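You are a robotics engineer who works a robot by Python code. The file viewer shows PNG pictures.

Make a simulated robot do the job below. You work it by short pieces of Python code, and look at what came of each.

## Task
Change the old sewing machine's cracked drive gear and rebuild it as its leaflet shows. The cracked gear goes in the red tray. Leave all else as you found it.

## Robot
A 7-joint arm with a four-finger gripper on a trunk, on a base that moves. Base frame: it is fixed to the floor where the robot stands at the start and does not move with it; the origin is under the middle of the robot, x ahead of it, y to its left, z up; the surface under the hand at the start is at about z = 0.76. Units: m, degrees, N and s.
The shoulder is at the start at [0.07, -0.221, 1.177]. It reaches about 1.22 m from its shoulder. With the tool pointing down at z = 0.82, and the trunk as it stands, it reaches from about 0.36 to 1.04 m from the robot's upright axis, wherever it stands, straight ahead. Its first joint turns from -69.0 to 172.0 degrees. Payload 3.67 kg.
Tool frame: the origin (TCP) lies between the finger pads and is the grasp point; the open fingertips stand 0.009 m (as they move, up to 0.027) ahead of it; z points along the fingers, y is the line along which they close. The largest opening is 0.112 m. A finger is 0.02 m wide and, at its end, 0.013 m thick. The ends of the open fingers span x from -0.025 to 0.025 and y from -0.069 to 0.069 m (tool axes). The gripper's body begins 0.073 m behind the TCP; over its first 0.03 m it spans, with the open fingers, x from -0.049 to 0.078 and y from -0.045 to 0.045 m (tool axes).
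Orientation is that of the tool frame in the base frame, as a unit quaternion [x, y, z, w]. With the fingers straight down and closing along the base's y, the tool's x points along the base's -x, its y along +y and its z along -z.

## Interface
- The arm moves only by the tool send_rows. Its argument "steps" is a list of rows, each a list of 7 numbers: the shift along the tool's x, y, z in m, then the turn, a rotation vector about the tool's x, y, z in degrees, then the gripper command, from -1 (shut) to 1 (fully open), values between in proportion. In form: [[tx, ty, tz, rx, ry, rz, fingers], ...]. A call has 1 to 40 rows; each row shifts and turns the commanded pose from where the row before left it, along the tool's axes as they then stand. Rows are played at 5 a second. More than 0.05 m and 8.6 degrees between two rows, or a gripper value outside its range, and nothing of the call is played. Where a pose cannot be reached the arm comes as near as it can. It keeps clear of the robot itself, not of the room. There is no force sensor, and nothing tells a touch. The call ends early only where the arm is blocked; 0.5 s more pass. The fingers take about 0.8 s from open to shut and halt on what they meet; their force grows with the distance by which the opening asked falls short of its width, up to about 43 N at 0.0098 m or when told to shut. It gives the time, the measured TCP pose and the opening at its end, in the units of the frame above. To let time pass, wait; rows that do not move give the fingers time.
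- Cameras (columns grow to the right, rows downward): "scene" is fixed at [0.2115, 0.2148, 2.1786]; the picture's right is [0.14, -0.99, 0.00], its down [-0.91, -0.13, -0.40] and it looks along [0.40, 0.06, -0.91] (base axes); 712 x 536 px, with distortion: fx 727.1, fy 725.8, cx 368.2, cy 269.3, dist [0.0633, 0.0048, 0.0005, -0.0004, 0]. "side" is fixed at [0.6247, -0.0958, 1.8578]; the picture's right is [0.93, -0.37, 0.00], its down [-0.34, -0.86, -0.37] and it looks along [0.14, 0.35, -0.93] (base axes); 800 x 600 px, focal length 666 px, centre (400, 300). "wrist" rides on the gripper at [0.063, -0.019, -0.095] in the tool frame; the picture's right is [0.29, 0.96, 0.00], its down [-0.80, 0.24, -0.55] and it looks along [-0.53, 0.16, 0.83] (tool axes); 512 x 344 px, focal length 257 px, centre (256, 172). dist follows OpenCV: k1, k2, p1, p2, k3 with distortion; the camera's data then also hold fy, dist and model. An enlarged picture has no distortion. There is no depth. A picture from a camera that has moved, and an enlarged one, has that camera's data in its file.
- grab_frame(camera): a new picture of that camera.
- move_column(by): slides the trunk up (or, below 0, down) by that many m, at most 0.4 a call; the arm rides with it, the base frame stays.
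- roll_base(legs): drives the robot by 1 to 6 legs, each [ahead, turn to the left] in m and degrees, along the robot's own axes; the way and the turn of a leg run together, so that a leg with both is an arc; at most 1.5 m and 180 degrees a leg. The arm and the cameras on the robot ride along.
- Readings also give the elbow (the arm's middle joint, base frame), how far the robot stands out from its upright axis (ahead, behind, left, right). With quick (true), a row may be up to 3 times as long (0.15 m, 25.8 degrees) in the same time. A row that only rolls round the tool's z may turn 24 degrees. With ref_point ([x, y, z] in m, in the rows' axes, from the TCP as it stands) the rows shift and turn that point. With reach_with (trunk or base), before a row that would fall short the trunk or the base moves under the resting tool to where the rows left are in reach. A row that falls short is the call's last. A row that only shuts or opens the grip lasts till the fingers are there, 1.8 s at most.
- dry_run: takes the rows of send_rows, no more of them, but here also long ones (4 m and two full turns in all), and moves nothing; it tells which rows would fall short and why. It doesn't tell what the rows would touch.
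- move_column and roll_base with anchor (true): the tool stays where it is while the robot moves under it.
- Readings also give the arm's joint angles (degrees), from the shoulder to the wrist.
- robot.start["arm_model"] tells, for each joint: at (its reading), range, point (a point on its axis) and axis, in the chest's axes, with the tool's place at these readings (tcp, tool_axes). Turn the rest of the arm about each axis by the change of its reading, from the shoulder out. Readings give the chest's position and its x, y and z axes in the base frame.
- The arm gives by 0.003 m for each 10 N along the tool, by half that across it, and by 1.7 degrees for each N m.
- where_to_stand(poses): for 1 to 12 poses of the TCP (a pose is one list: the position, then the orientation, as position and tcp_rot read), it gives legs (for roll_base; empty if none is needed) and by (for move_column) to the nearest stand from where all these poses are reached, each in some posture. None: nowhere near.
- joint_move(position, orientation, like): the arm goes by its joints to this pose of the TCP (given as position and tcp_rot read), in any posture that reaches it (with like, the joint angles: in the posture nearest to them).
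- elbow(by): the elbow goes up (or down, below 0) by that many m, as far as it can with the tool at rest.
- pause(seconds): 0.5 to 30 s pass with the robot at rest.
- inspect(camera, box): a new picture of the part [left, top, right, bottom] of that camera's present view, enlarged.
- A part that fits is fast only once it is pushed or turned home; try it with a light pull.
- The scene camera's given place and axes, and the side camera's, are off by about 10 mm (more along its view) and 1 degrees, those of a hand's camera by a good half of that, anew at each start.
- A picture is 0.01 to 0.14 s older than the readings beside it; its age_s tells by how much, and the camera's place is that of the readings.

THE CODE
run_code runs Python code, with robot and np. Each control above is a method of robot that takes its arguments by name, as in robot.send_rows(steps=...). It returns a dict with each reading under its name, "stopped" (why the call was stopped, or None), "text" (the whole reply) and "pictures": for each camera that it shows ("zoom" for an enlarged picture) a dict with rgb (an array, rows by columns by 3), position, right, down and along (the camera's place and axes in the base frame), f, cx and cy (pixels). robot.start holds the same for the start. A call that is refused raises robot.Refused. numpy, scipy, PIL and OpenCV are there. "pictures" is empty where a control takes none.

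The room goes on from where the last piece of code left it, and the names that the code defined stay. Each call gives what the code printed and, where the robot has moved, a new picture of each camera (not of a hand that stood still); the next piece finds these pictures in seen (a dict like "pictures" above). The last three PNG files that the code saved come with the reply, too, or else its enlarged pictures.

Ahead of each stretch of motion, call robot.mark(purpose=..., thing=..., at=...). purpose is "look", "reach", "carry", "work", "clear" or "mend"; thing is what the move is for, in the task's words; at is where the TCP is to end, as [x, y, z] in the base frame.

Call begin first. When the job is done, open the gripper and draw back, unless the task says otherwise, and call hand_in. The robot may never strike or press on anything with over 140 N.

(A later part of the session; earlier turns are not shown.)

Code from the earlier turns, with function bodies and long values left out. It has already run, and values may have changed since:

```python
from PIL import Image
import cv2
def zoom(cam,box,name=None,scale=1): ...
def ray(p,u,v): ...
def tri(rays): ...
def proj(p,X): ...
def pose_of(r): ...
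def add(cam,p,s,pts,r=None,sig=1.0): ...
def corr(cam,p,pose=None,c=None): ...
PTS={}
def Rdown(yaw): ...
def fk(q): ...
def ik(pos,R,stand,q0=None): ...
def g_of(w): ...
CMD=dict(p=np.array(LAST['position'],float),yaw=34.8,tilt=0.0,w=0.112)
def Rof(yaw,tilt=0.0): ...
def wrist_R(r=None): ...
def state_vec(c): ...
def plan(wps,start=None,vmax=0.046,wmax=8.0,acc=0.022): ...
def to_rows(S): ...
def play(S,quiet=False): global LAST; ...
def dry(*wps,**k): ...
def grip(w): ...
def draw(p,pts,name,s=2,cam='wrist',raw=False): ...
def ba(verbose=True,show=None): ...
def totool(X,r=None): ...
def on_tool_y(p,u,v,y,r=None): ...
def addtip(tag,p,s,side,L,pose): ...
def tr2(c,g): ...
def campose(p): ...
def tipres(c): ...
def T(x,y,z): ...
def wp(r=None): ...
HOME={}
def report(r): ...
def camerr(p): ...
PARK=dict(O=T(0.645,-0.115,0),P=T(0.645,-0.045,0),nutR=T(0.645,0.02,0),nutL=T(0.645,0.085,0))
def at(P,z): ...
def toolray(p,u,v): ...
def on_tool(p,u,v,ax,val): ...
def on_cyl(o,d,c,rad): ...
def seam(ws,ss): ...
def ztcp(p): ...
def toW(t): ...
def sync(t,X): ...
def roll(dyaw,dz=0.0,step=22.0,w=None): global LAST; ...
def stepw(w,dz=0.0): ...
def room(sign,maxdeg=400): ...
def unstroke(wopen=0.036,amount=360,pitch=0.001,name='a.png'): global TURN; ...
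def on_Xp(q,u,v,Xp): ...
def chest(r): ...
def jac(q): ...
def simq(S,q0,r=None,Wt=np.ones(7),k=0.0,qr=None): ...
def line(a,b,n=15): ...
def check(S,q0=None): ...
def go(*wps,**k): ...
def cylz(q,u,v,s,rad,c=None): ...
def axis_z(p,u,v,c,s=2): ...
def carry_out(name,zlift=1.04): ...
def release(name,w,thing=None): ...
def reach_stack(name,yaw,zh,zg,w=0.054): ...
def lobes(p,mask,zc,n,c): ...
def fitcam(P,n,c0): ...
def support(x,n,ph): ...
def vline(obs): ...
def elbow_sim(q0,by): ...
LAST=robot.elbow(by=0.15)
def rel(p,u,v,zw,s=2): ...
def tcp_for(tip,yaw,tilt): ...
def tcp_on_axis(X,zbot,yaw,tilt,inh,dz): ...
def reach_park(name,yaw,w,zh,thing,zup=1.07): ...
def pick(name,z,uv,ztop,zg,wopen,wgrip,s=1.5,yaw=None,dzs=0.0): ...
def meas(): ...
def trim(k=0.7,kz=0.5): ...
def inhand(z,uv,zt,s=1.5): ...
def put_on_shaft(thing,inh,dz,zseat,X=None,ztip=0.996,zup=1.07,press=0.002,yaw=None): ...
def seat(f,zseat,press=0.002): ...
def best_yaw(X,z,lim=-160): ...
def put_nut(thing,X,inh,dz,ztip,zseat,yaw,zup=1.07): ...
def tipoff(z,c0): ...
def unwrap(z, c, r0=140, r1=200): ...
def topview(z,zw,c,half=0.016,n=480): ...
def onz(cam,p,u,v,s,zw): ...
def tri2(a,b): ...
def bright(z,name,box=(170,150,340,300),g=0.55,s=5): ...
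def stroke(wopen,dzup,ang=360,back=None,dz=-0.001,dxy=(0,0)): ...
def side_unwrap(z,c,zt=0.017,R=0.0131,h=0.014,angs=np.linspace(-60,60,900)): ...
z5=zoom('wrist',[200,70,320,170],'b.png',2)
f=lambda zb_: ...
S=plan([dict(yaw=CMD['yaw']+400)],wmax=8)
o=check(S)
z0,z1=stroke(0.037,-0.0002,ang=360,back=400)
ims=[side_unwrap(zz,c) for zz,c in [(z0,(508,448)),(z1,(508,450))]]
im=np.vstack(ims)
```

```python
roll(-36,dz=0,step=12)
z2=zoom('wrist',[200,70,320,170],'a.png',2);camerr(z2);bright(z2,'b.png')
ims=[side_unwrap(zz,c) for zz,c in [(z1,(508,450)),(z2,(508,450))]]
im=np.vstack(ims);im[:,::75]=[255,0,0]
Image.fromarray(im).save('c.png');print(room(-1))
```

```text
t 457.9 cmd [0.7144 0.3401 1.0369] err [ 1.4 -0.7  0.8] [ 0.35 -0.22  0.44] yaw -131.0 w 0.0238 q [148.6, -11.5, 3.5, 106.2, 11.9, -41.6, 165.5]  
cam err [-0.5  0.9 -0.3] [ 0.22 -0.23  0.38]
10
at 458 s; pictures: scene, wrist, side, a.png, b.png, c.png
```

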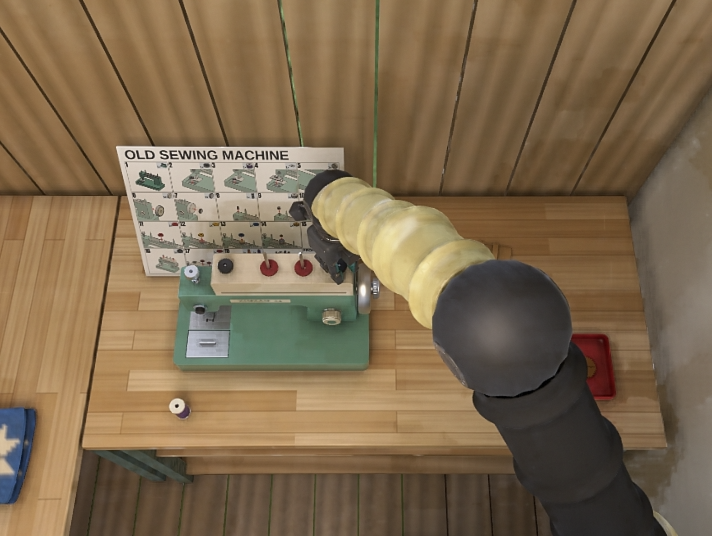

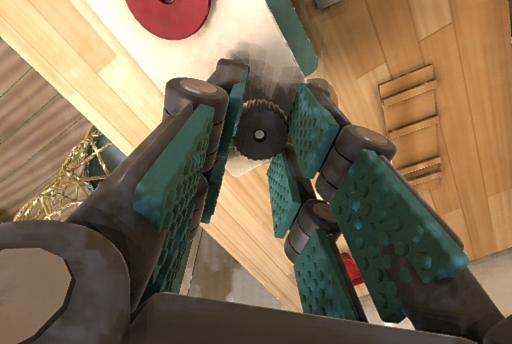

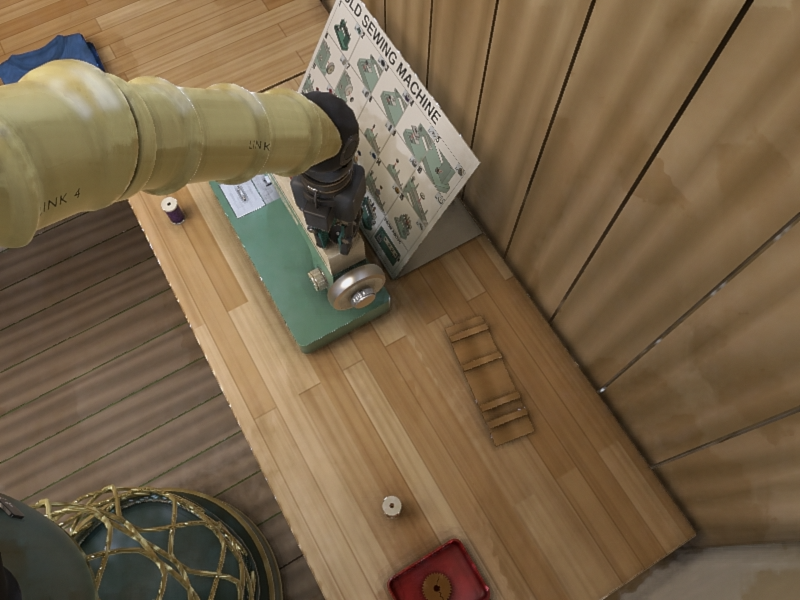

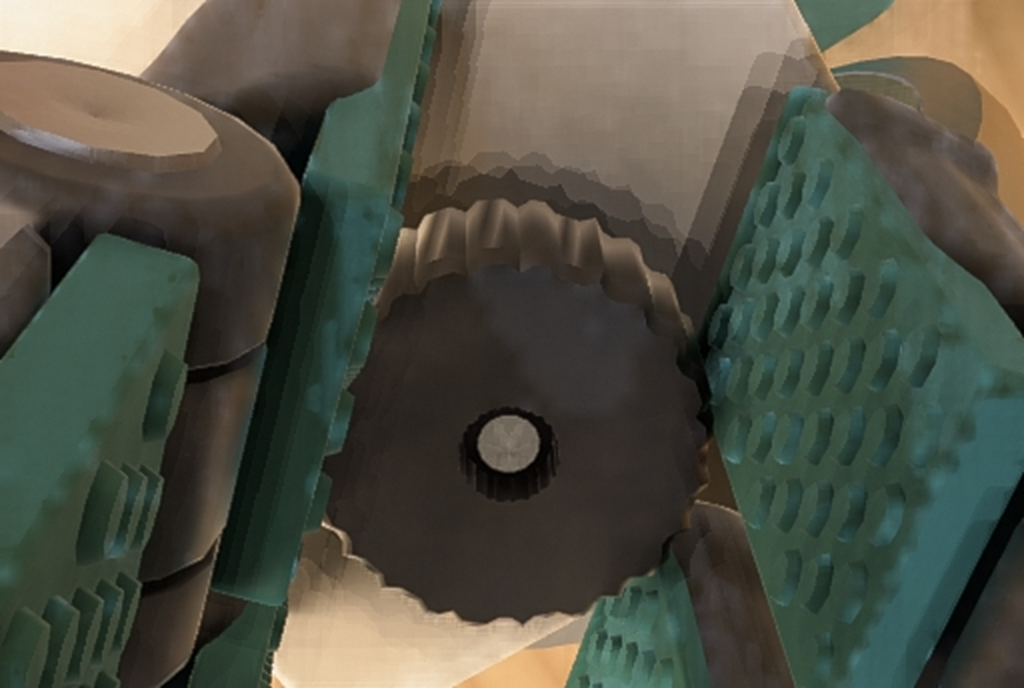

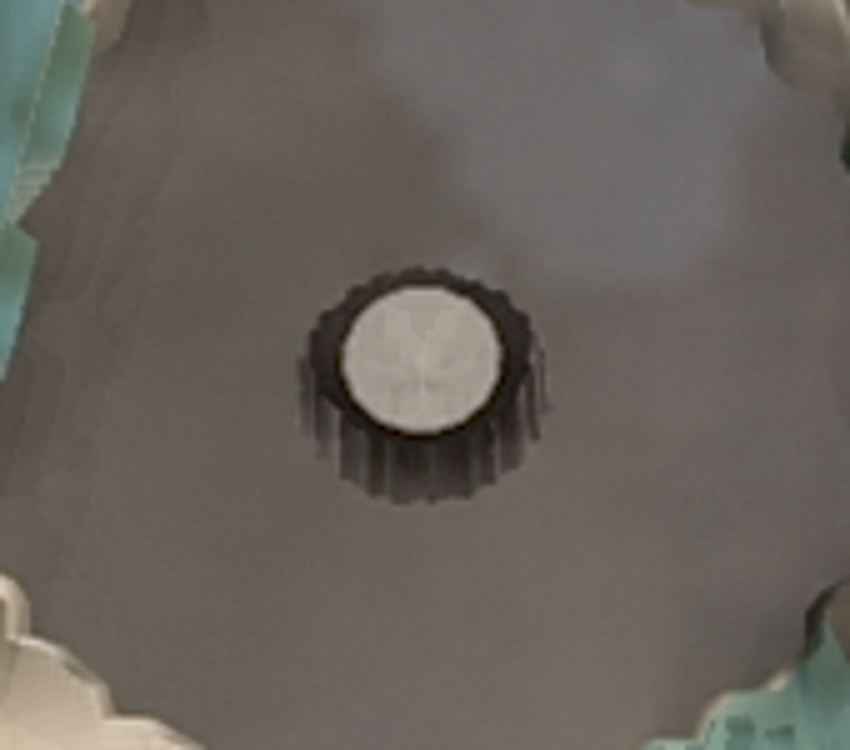

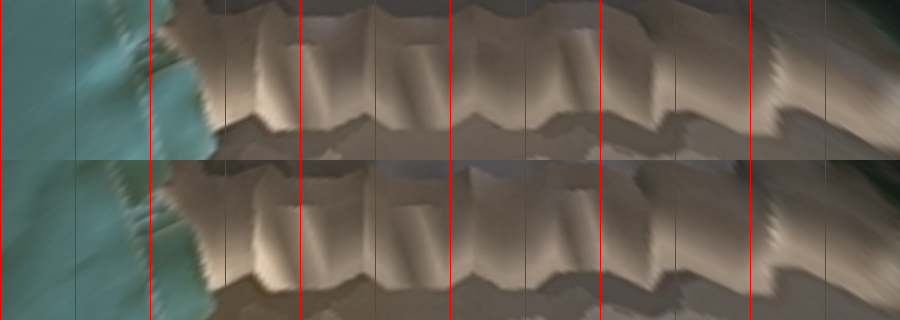

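```python
robot.mark(purpose='work',thing='right black nut',at=list(at(CMD['p'],1.0372)))
stepw(0.037);roll(72,dz=0.0003,step=23.8);grip(0.0)
z0=zoom('wrist',[200,70,320,170]);camerr(z0)
roll(-28,dz=0,step=10)
z1=zoom('wrist',[200,70,320,170],'a.png',2);camerr(z1)
ims=[side_unwrap(zz,c) for zz,c in [(z0,(508,450)),(z1,(508,450))]]
im=np.vstack(ims);im[:,::75]=[255,0,0]
Image.fromarray(im).save('c.png')
```

```text
t 458.6 cmd [0.7144 0.3401 1.0369] err [-0.8 -0.4  1.9] [ 0.35 -0.22 -0.23] yaw -131.0 w 0.0373 q [148.6, -11.7, 3.5, 106.2, 12.2, -41.7, 166.0]  
t 460.2 cmd [0.7144 0.3401 1.0372] err [ 1.1 -0.1  0.5] [-0.01 -0.26  0.08] yaw -59.0 w 0.0373 q [146.3, 2.2, 14.9, 106.1, -15.2, -42.4, 116.4]  
t 460.8 cmd [0.7144 0.3401 1.0372] err [ 0.3 -0.7  0.3] [ 0.04 -0.16 -0.18] yaw -59.0 w 0.0236 q [146.3, 2.2, 15.0, 106.0, -15.1, -42.4, 116.5]  
cam err [ 0.1 -0.7 -0.2] [-0.03 -0.09 -0.13]
t 462.0 cmd [0.7144 0.3401 1.0372] err [ 0.4 -1.1  0.1] [ 0.25 -0.07  0.49] yaw -87.0 w 0.0232 q [147.5, -3.1, 10.3, 106.1, -4.3, -41.3, 134.8]  
cam err [ 1.3 -0.5 -0.4] [0.16 0.01 0.51]
at 462 s; pictures: scene, wrist, side, a.png, c.png
```

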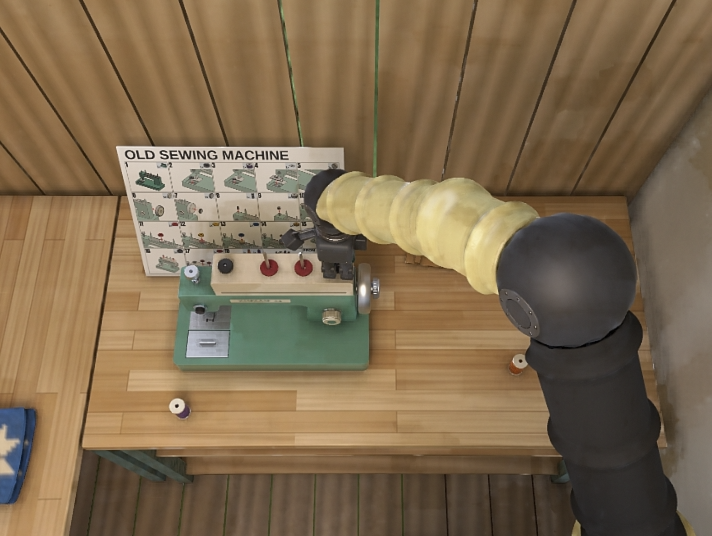

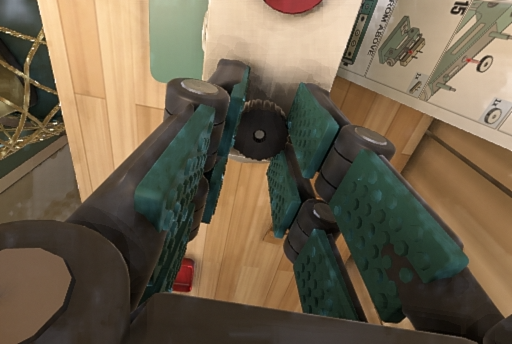

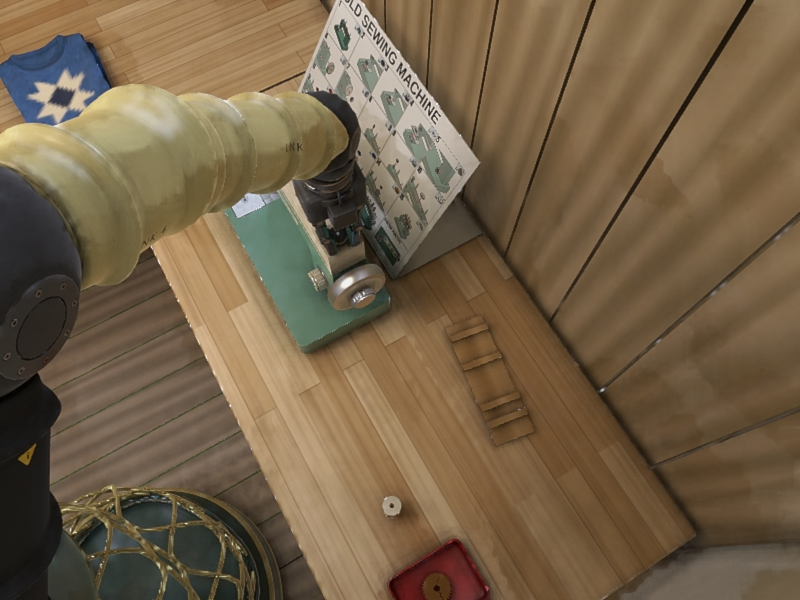

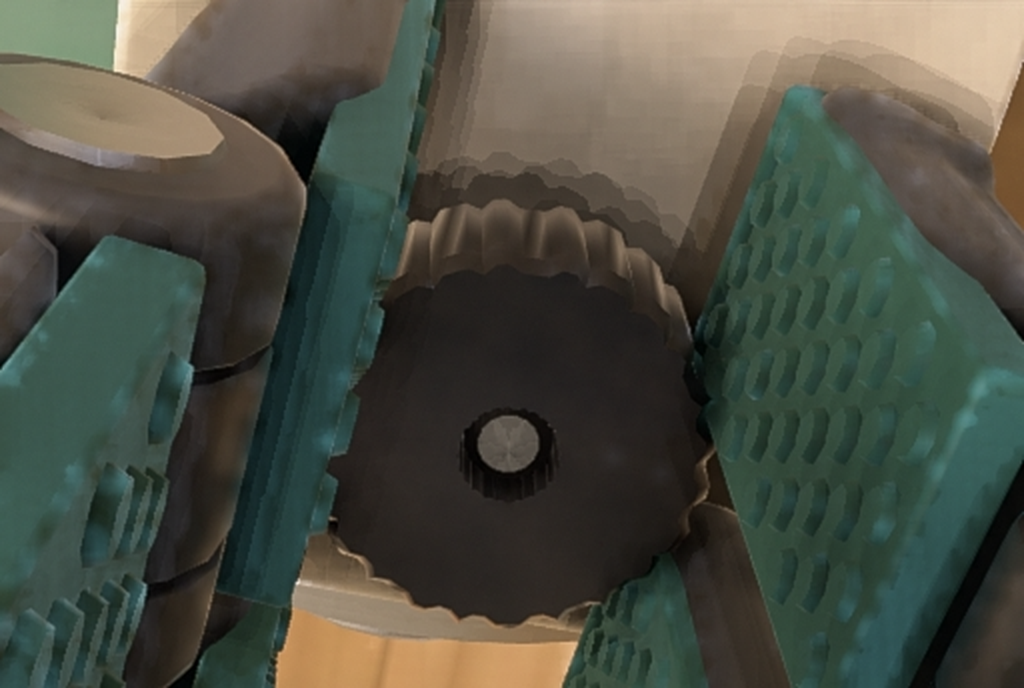

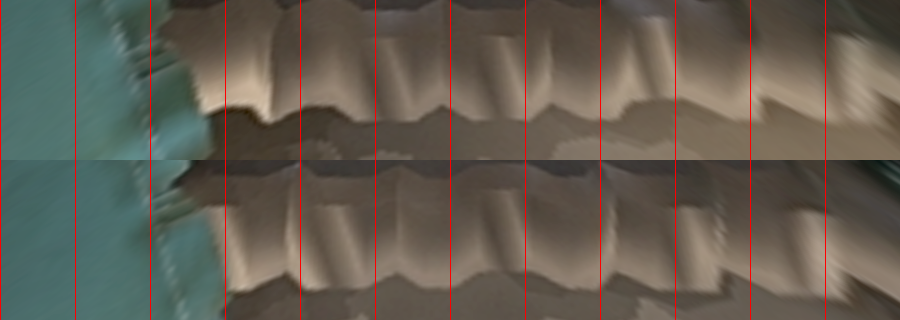

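```python
roll(-22,dz=0,step=10)
z2=zoom('wrist',[200,70,320,170],'a.png',2);camerr(z2)
ims=[side_unwrap(zz,c) for zz,c in [(z1,(508,450)),(z2,(508,450))]]
im=np.vstack(ims);im[:,::75]=[255,0,0]
Image.fromarray(im).save('c.png')
P=PARK['O'];print(P)
w0=CMD['w'];CMD['w']=0.038
for yy in (-81.5,-110,-50):
    W=[dict(z=1.085,r=0.02),dict(p=at(P,1.05),yaw=yy,w=0.046,r=0.09),dict(p=at(P,0.85))]
    S=plan(W,wmax=8.4);o=check(S);print(yy,len(S))
    S2=plan([dict(z=0.809),dict(p=at(P,1.15),r=0.09),dict(p=at(HOME['O'],1.15),yaw=-81.5,r=0.02),dict(z=1.062)],start=dict(p=S[-1,:3],yaw=yy,tilt=0,w=0.04),wmax=8.4);o2=check(S2,o[-1,:7]);print(len(S2))
CMD['w']=w0
```

```text
t 463.3 cmd [0.7144 0.3401 1.0372] err [ 0.5 -1.   0.1] [0.03 0.16 0.45] yaw -109.0 w 0.0232 q [148.1, -7.2, 6.9, 106.1, 3.8, -41.3, 150.2]  
cam err [ 0.5 -0.  -0.2] [0.09 0.07 0.37]
[ 0.6549 -0.0184  0.    ]
elbow Y min -0.206 X max 0.577 z min 1.562 q end [144.  14. -15. 138. -25.  -4. 121.] |J6| min 4
-81.5 16
elbow Y min -0.227 X max 0.615 z min 1.522 q end [147.  -7.  13.  99.  -2. -48. 132.] |J6| min 1
22
elbow Y min -0.164 X max 0.577 z min 1.562 q end [144.  13. -16. 138. -11.  -4. 136.] |J6| min 4
-110 16
elbow Y min -0.178 X max 0.616 z min 1.522 q end [147.  -7.  13.  99.  -2. -48. 132.] |J6| min 1
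22
elbow Y min -0.256 X max 0.579 z min 1.562 q end [144.  15. -15. 138. -41.  -5. 105.] |J6| min 5
-50 16
elbow Y min -0.288 X max 0.615 z min 1.522 q end [147.  -6.  13.  99.  -2. -48. 132.] |J6| min 1
22
at 463 s; pictures: scene, wrist, side, a.png, c.png
```

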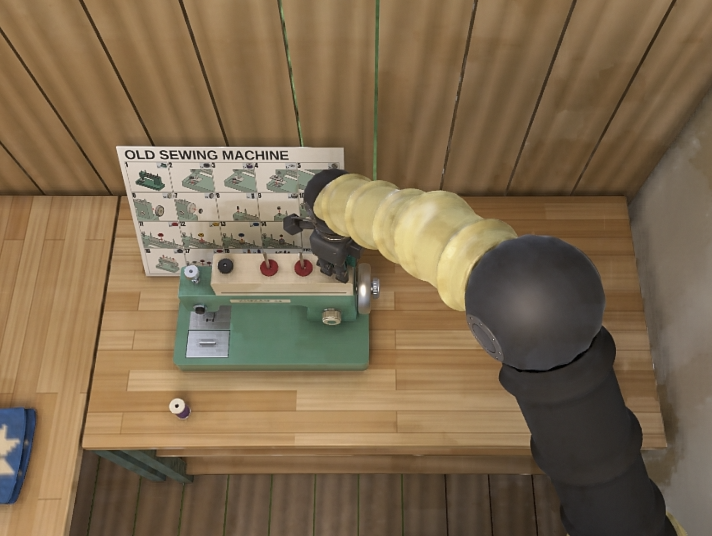

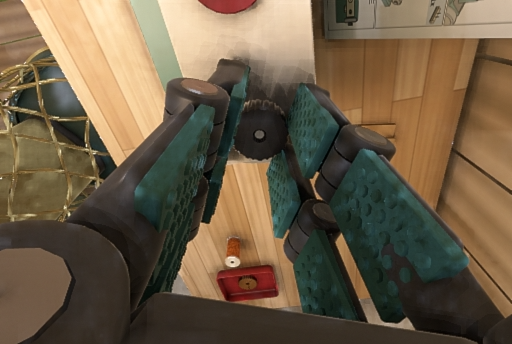

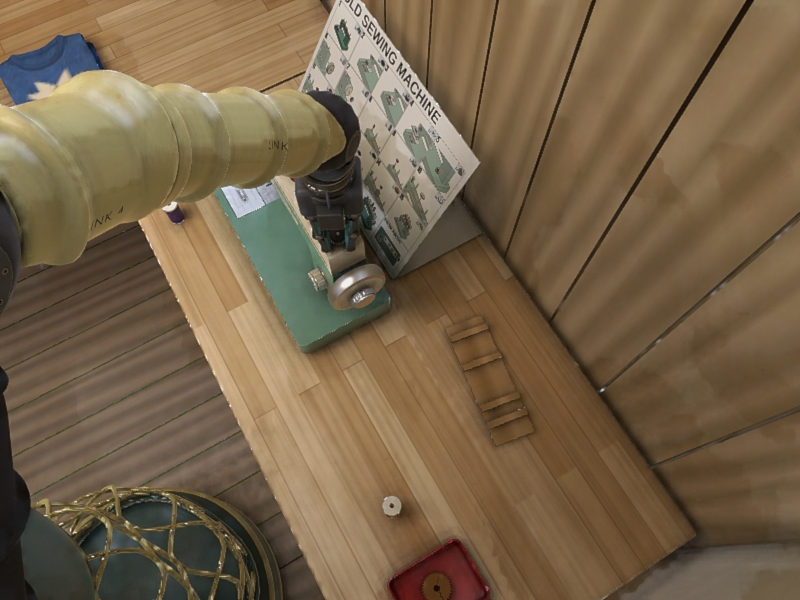

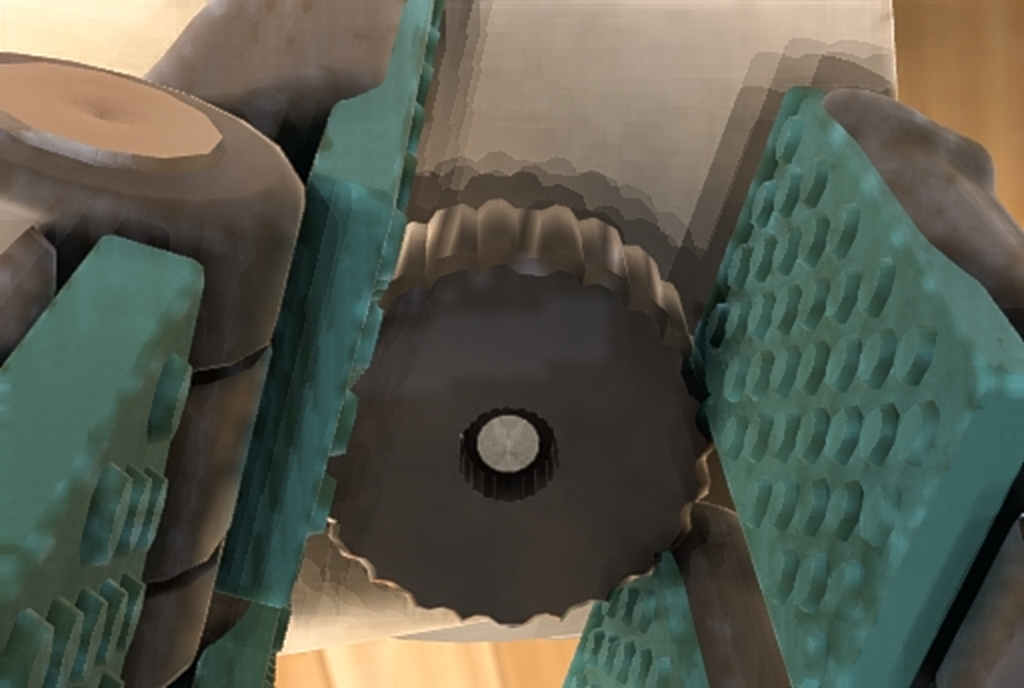

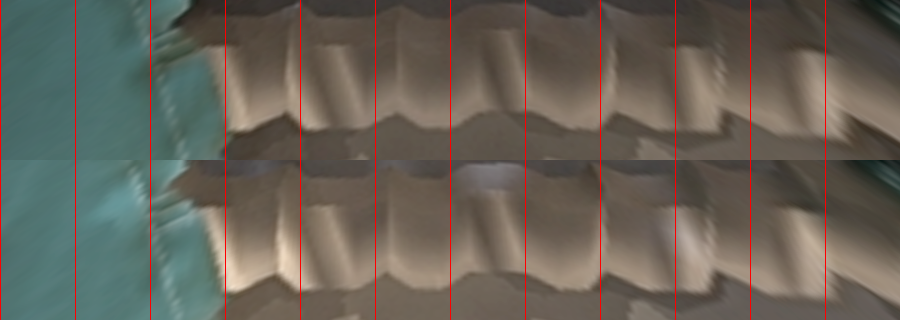

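```python
rm=room(-1);print(rm)
roll(-26,dz=0,step=10)
z3=zoom('wrist',[200,70,320,170],'a.png',2);camerr(z3)
ims=[side_unwrap(zz,c) for zz,c in [(z2,(508,450)),(z3,(508,450))]]
im=np.vstack(ims);im[:,::75]=[255,0,0]
Image.fromarray(im).save('c.png')
def crop(z,c):
    x0,y0=int(c[0]/2)-35,int(c[1]/2)-35
    im=(z['rgb'][y0:y0+70,x0:x0+70]/255.)**0.55*255
    return cv2.resize(im.astype(np.uint8),None,fx=7,fy=7,interpolation=cv2.INTER_CUBIC)
Image.fromarray(np.hstack([crop(z5,(508,448)),crop(z3,(508,454))])).save('b.png')
```

```text
30
t 464.5 cmd [0.7144 0.3401 1.0372] err [ 0.5 -1.1  0.2] [0.11 0.04 1.16] yaw -135.0 w 0.0236 q [148.5, -12.4, 2.7, 106.0, 13.8, -42.3, 167.1]  
cam err [ 0.1 -0.4 -0.7] [0.2  0.14 1.12]
at 465 s; pictures: scene, wrist, side, a.png, c.png, b.png
```

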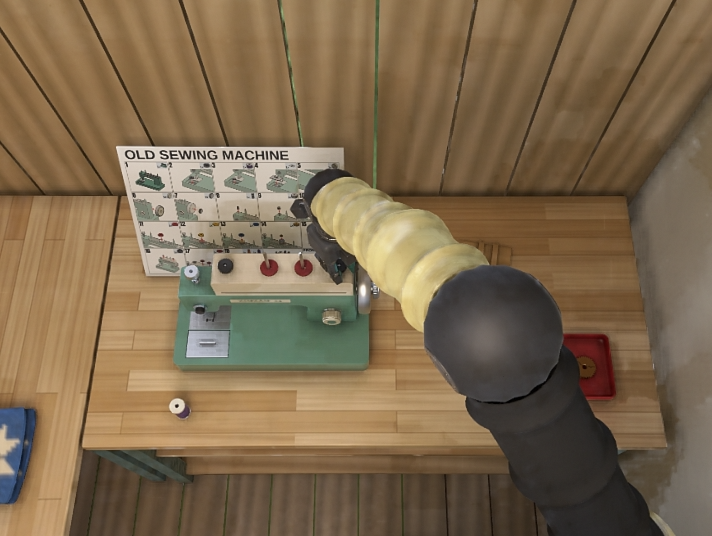

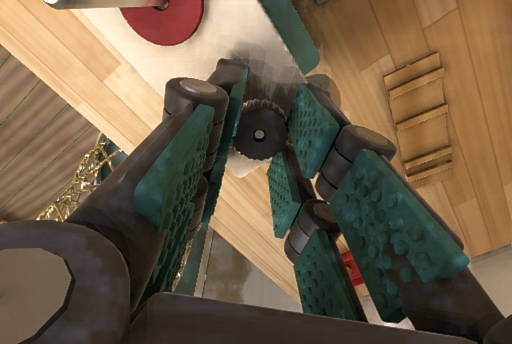

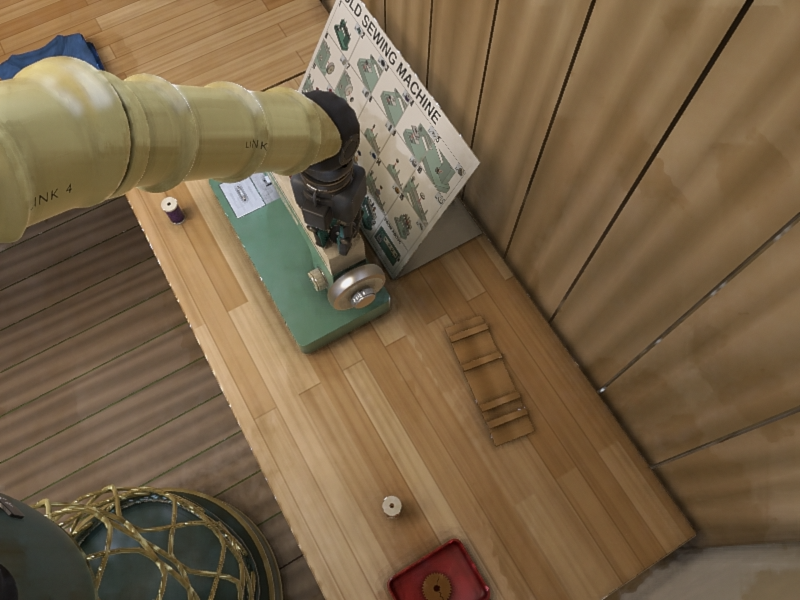

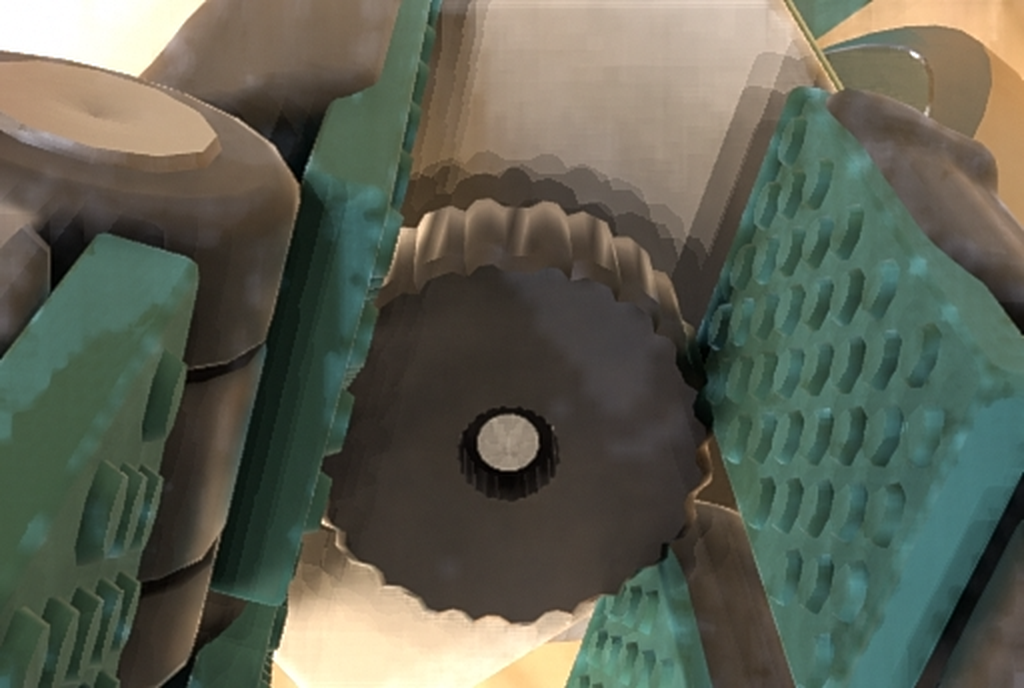

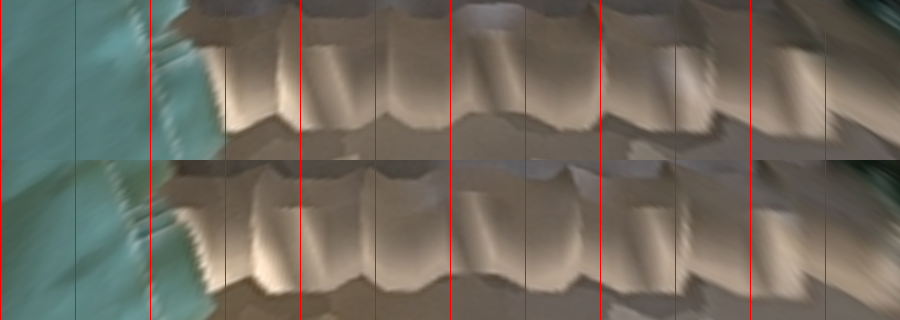

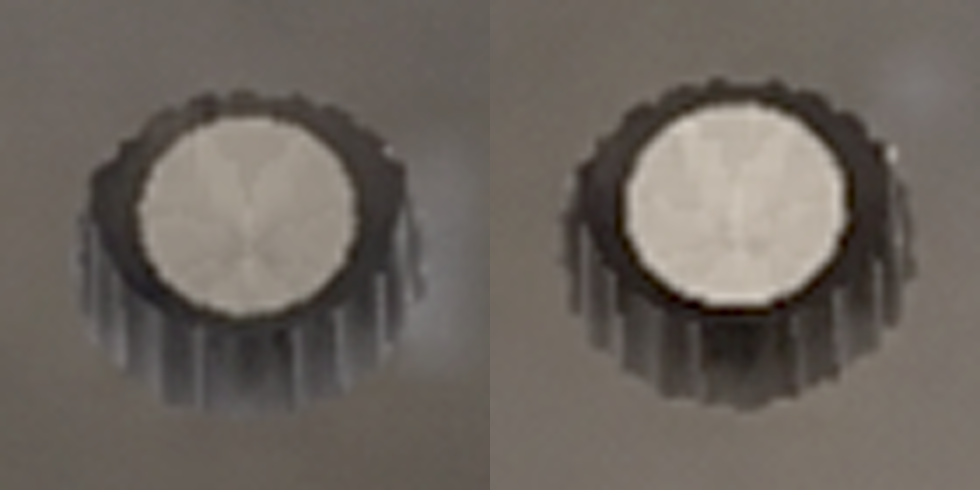

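```python
w0=CMD['w'];CMD['w']=0.038
yy=-115
W=[dict(z=1.075,r=0.02),dict(p=at(P,1.04),yaw=yy,w=0.046,r=0.09),dict(p=at(P,0.85))]
S=plan(W,wmax=8.4);o=simq(S,LAST['joint angles']);print(o.round(2))
print(robot.dry_run(steps=to_rows(S))['text'])
S2=plan([dict(z=0.809,v=0.015),dict(p=at(P,0.84),v=0.02),dict(p=at(P,1.15),r=0.09),dict(p=at(HOME['O'],1.15),yaw=-100,r=0.02),dict(z=1.062)],start=dict(p=S[-1,:3],yaw=yy,tilt=0,w=0.04),wmax=8.4);o2=simq(S2,o[-1,:7]);print(o2.round(2))
CMD['w']=w0
```

```text
[[148.5  -12.78   2.47 105.87  14.24 -42.49 168.03   0.44   0.08   1.59]
 [149.75 -12.74   2.43 105.53  14.08 -44.09 168.15   0.43   0.07   1.6 ]
 [152.54 -11.33   2.08 107.93  12.99 -44.58 166.24   0.42   0.05   1.61]
 [154.68  -8.77   1.2  113.13  11.19 -41.68 162.44   0.42   0.03   1.62]
 [156.69  -6.15  -0.15 117.97   9.12 -38.97 158.7    0.42  -0.     1.64]
 [158.63  -3.5   -2.01 122.45   6.76 -36.45 155.     0.41  -0.03   1.65]
 [160.53  -0.86  -4.43 126.57   4.1  -34.13 151.29   0.41  -0.06   1.65]
 [162.43   1.75  -7.44 130.32   1.14 -32.04 147.54   0.41  -0.09   1.66]
 [164.23   4.31 -11.06 133.67  -2.13 -30.05 143.7    0.41  -0.12   1.66]
 [164.33   6.88 -14.86 136.65  -5.4  -26.54 140.1    0.41  -0.15   1.66]
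 [161.07   9.18 -17.31 138.63  -7.67 -20.76 137.91   0.45  -0.15   1.65]
 [155.42  10.75 -17.5  139.12  -8.41 -14.41 137.55   0.49  -0.15   1.62]
 [149.12  11.96 -16.78 138.72  -8.55  -8.5  137.73   0.54  -0.14   1.59]
 [143.94  12.89 -16.02 137.95  -8.57  -4.11 137.85   0.58  -0.13   1.56]
 [141.74  13.26 -15.65 137.52  -8.55  -2.36 137.89   0.59  -0.12   1.55]]
every row is in reach
[[141.74  13.26 -15.65 137.52  -8.55  -2.36 137.89   0.59  -0.12   1.55]
 [139.9   13.56 -15.32 137.1   -8.53  -0.95 137.93   0.6   -0.12   1.54]
 [137.79  13.89 -14.93 136.56  -8.5    0.59 137.96   0.61  -0.12   1.52]
 [136.08  14.15 -14.6  136.09  -8.47   1.8  137.99   0.62  -0.12   1.51]
 [138.85  13.72 -15.13 136.84  -8.52  -0.17 137.95   0.61  -0.12   1.53]
 [142.01  13.21 -15.69 137.57  -8.57  -2.57 137.9    0.59  -0.12   1.55]
 [147.67  12.24 -16.58 138.54  -8.61  -7.23 137.82   0.55  -0.13   1.58]
 [154.04  11.05 -17.35 139.09  -8.57 -13.06 137.7    0.5   -0.14   1.62]
 [160.18   9.81 -17.87 139.02  -8.4  -19.32 137.55   0.46  -0.16   1.64]
 [165.96   8.57 -18.14 138.34  -8.12 -25.86 137.37   0.41  -0.17   1.66]
 [170.     7.21 -18.2  137.07  -7.45 -32.51 136.89   0.37  -0.17   1.68]
 [170.     5.08 -17.09 134.93  -5.32 -38.87 135.94   0.36  -0.15   1.68]
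 [170.     2.67 -13.83 131.88  -2.18 -43.1  135.67   0.35  -0.13   1.68]
 [170.     0.81  -9.8  128.77   0.5  -44.56 136.34   0.35  -0.11   1.68]
 [170.    -0.7   -6.   125.55   2.34 -45.31 137.46   0.34  -0.1    1.68]
 [168.13  -2.19  -2.61 122.     3.72 -46.29 138.64   0.35  -0.08   1.68]
 [165.5   -3.74   0.32 118.05   4.83 -47.5  139.71   0.36  -0.05   1.67]
 [162.8   -5.37   2.82 113.71   5.71 -48.94 140.66   0.37  -0.03   1.66]
 [160.03  -7.04   4.91 108.99   6.37 -50.62 141.52   0.39  -0.01   1.65]
 [157.16  -8.74   6.63 103.87   6.84 -52.53 142.3    0.4    0.02   1.63]
 [154.14 -10.46   7.99  98.34   7.14 -54.68 143.01   0.41   0.04   1.62]
 [150.89 -11.44   8.37  97.62   7.36 -52.   143.14   0.43   0.06   1.6 ]
 [148.54 -11.8    8.28  98.8    7.51 -48.47 143.03   0.44   0.07   1.59]
 [147.48 -11.96   8.22  99.21   7.56 -47.01 142.99   0.45   0.08   1.58]]
at 465 s; pictures: scene, wrist, side
```

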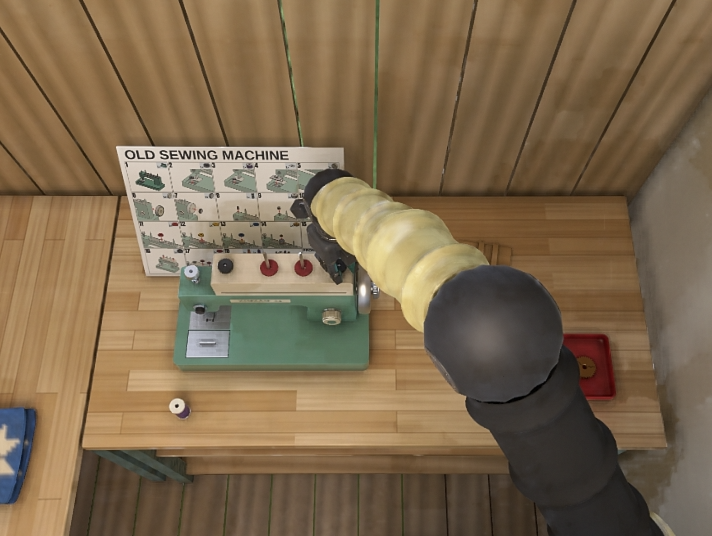

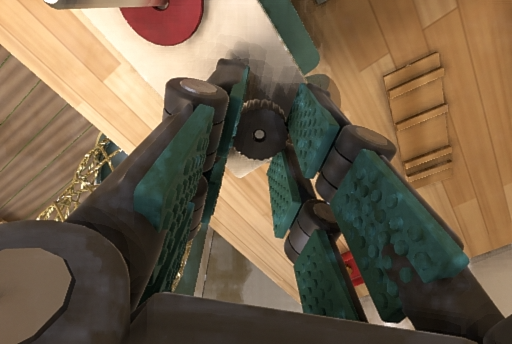

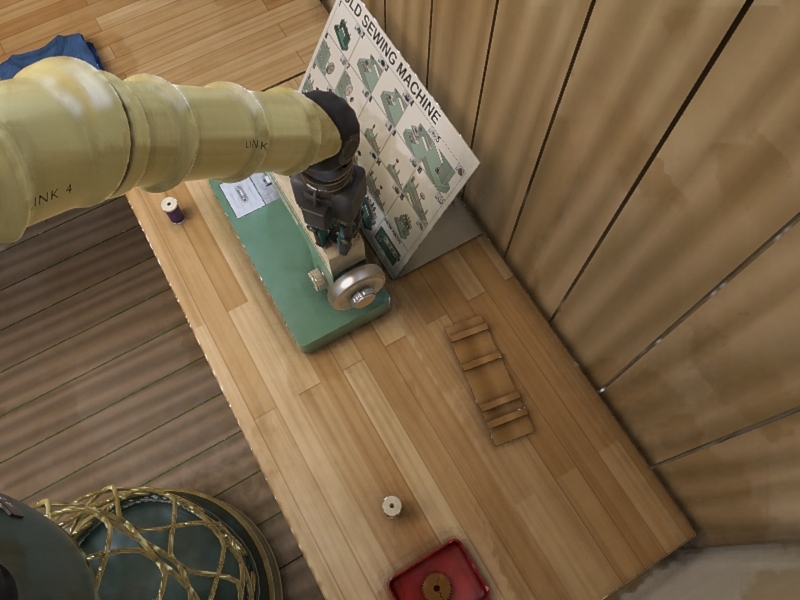

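```python
robot.mark(purpose='clear',thing='right black nut',at=list(at(CMD['p'],1.075)))
stepw(0.038)
robot.mark(purpose='reach',thing='orange spool',at=list(at(P,0.809)))
go(*W,wmax=8.4)
z=zoom('wrist',[200,70,320,170],'a.png',1.5);camerr(z)
zs=zoom('scene',[200,235,370,310],'b.png',1.8)
```

```text
t 465.5 cmd [0.7144 0.3401 1.0372] err [ 0.7 -1.3  0.2] [0.11 0.04 0.03] yaw -135.0 w 0.0378 q [148.6, -12.6, 2.5, 106.1, 14.3, -42.4, 167.9]  
elbow Y min -0.153 X max 0.590 z min 1.550 q end [142.  13. -16. 138.  -8.  -2. 138.] |J6| min 2
t 468.8 cmd [ 0.6549 -0.0184  0.85  ] err [-1.  -1.9  0.1] [ 0.03 -0.25 -0.42] yaw -115.0 w 0.0461 q [141.6, 13.1, -15.9, 137.8, -1.9, -1.7, 131.6]  
cam err [ 0.5 -0.9 -1. ] [ 0.07 -0.22 -0.45]
at 469 s; pictures: scene, wrist, side, a.png, b.png
```

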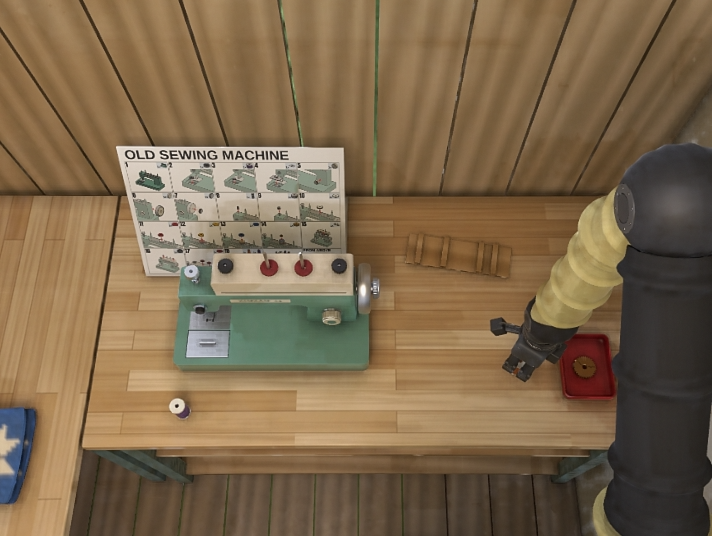

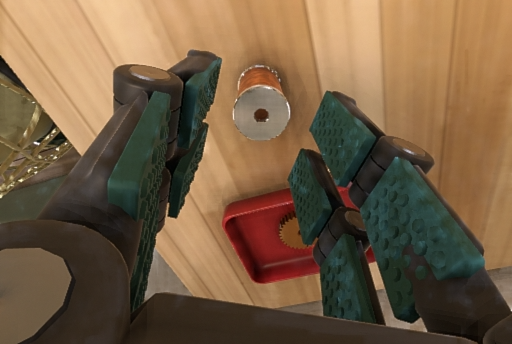

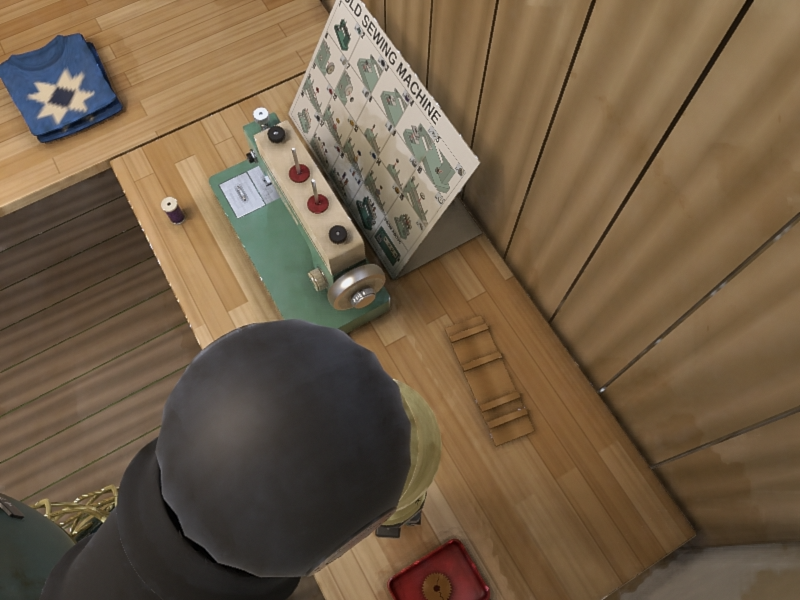

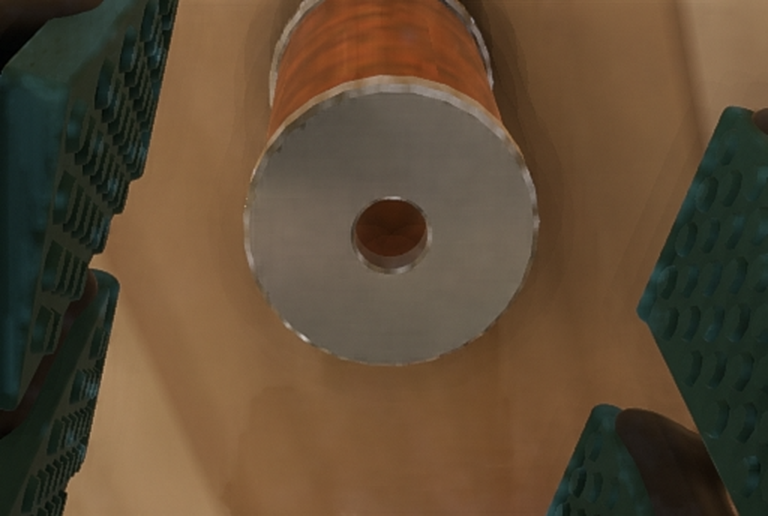

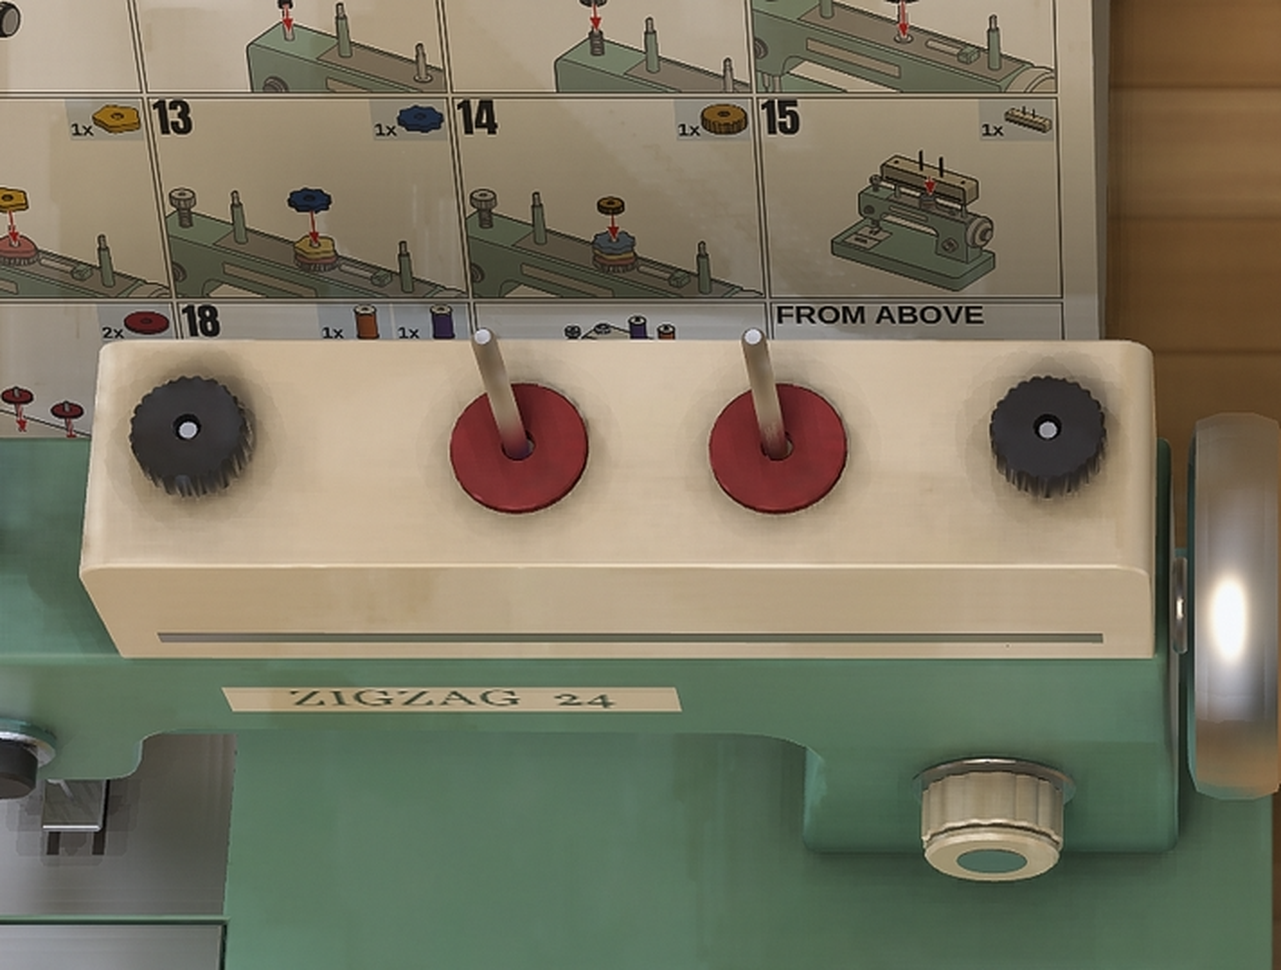

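```python
zd=zoom('side',[270,130,350,220],'c.png',1.5)
for n,uv in [('pinP',(483,337)),('pinO',(752,337))]:
    print(n,np.round((onz('scene',zs,*uv,1.8,1.0709)-PTS[n])*1000,1))
t=rel(z,391,235,0.813,1.5);PO=CMD['p']+toW(t);print(t,PO)
go(dict(p=at(PO,0.838),v=0.015,r=0.005),dict(p=at(PO,0.809),w=0.042,v=0.015))
grip(0.023)
zb=zoom('wrist',[180,70,340,210],'a.png',2);camerr(zb)
print(np.round((meas()-CMD['p'])*1000,1))
```

```text
pinP [-0.5  0.2 -0.1]
pinO [-0.6  0.6  0. ]
[0.0021 0.0006 0.0365] [ 0.6564 -0.0168  0.8135]
elbow Y min -0.121 X max 0.624 z min 1.511 q end [136.  14. -14. 136.  -2.   2. 132.] |J6| min 0
t 470.1 cmd [ 0.6564 -0.0168  0.809 ] err [ 0.7 -0.4  0.8] [ 0.06 -0.1  -0.07] yaw -115.0 w 0.0422 q [135.9, 14.4, -14.4, 135.9, -1.2, 2.0, 130.7]  
t 470.7 cmd [ 0.6564 -0.0168  0.809 ] err [ 0.5 -0.5  0.7] [ 0.06 -0.1  -0.07] yaw -115.0 w 0.0269 q [136.0, 14.4, -14.5, 135.9, -1.3, 1.9, 130.7]  
cam err [ 1.5 -0.6  0.3] [ 0.08 -0.17 -0.07]
[ 1.  -0.6  0.5]
at 471 s; pictures: scene, wrist, side, c.png, a.png
```

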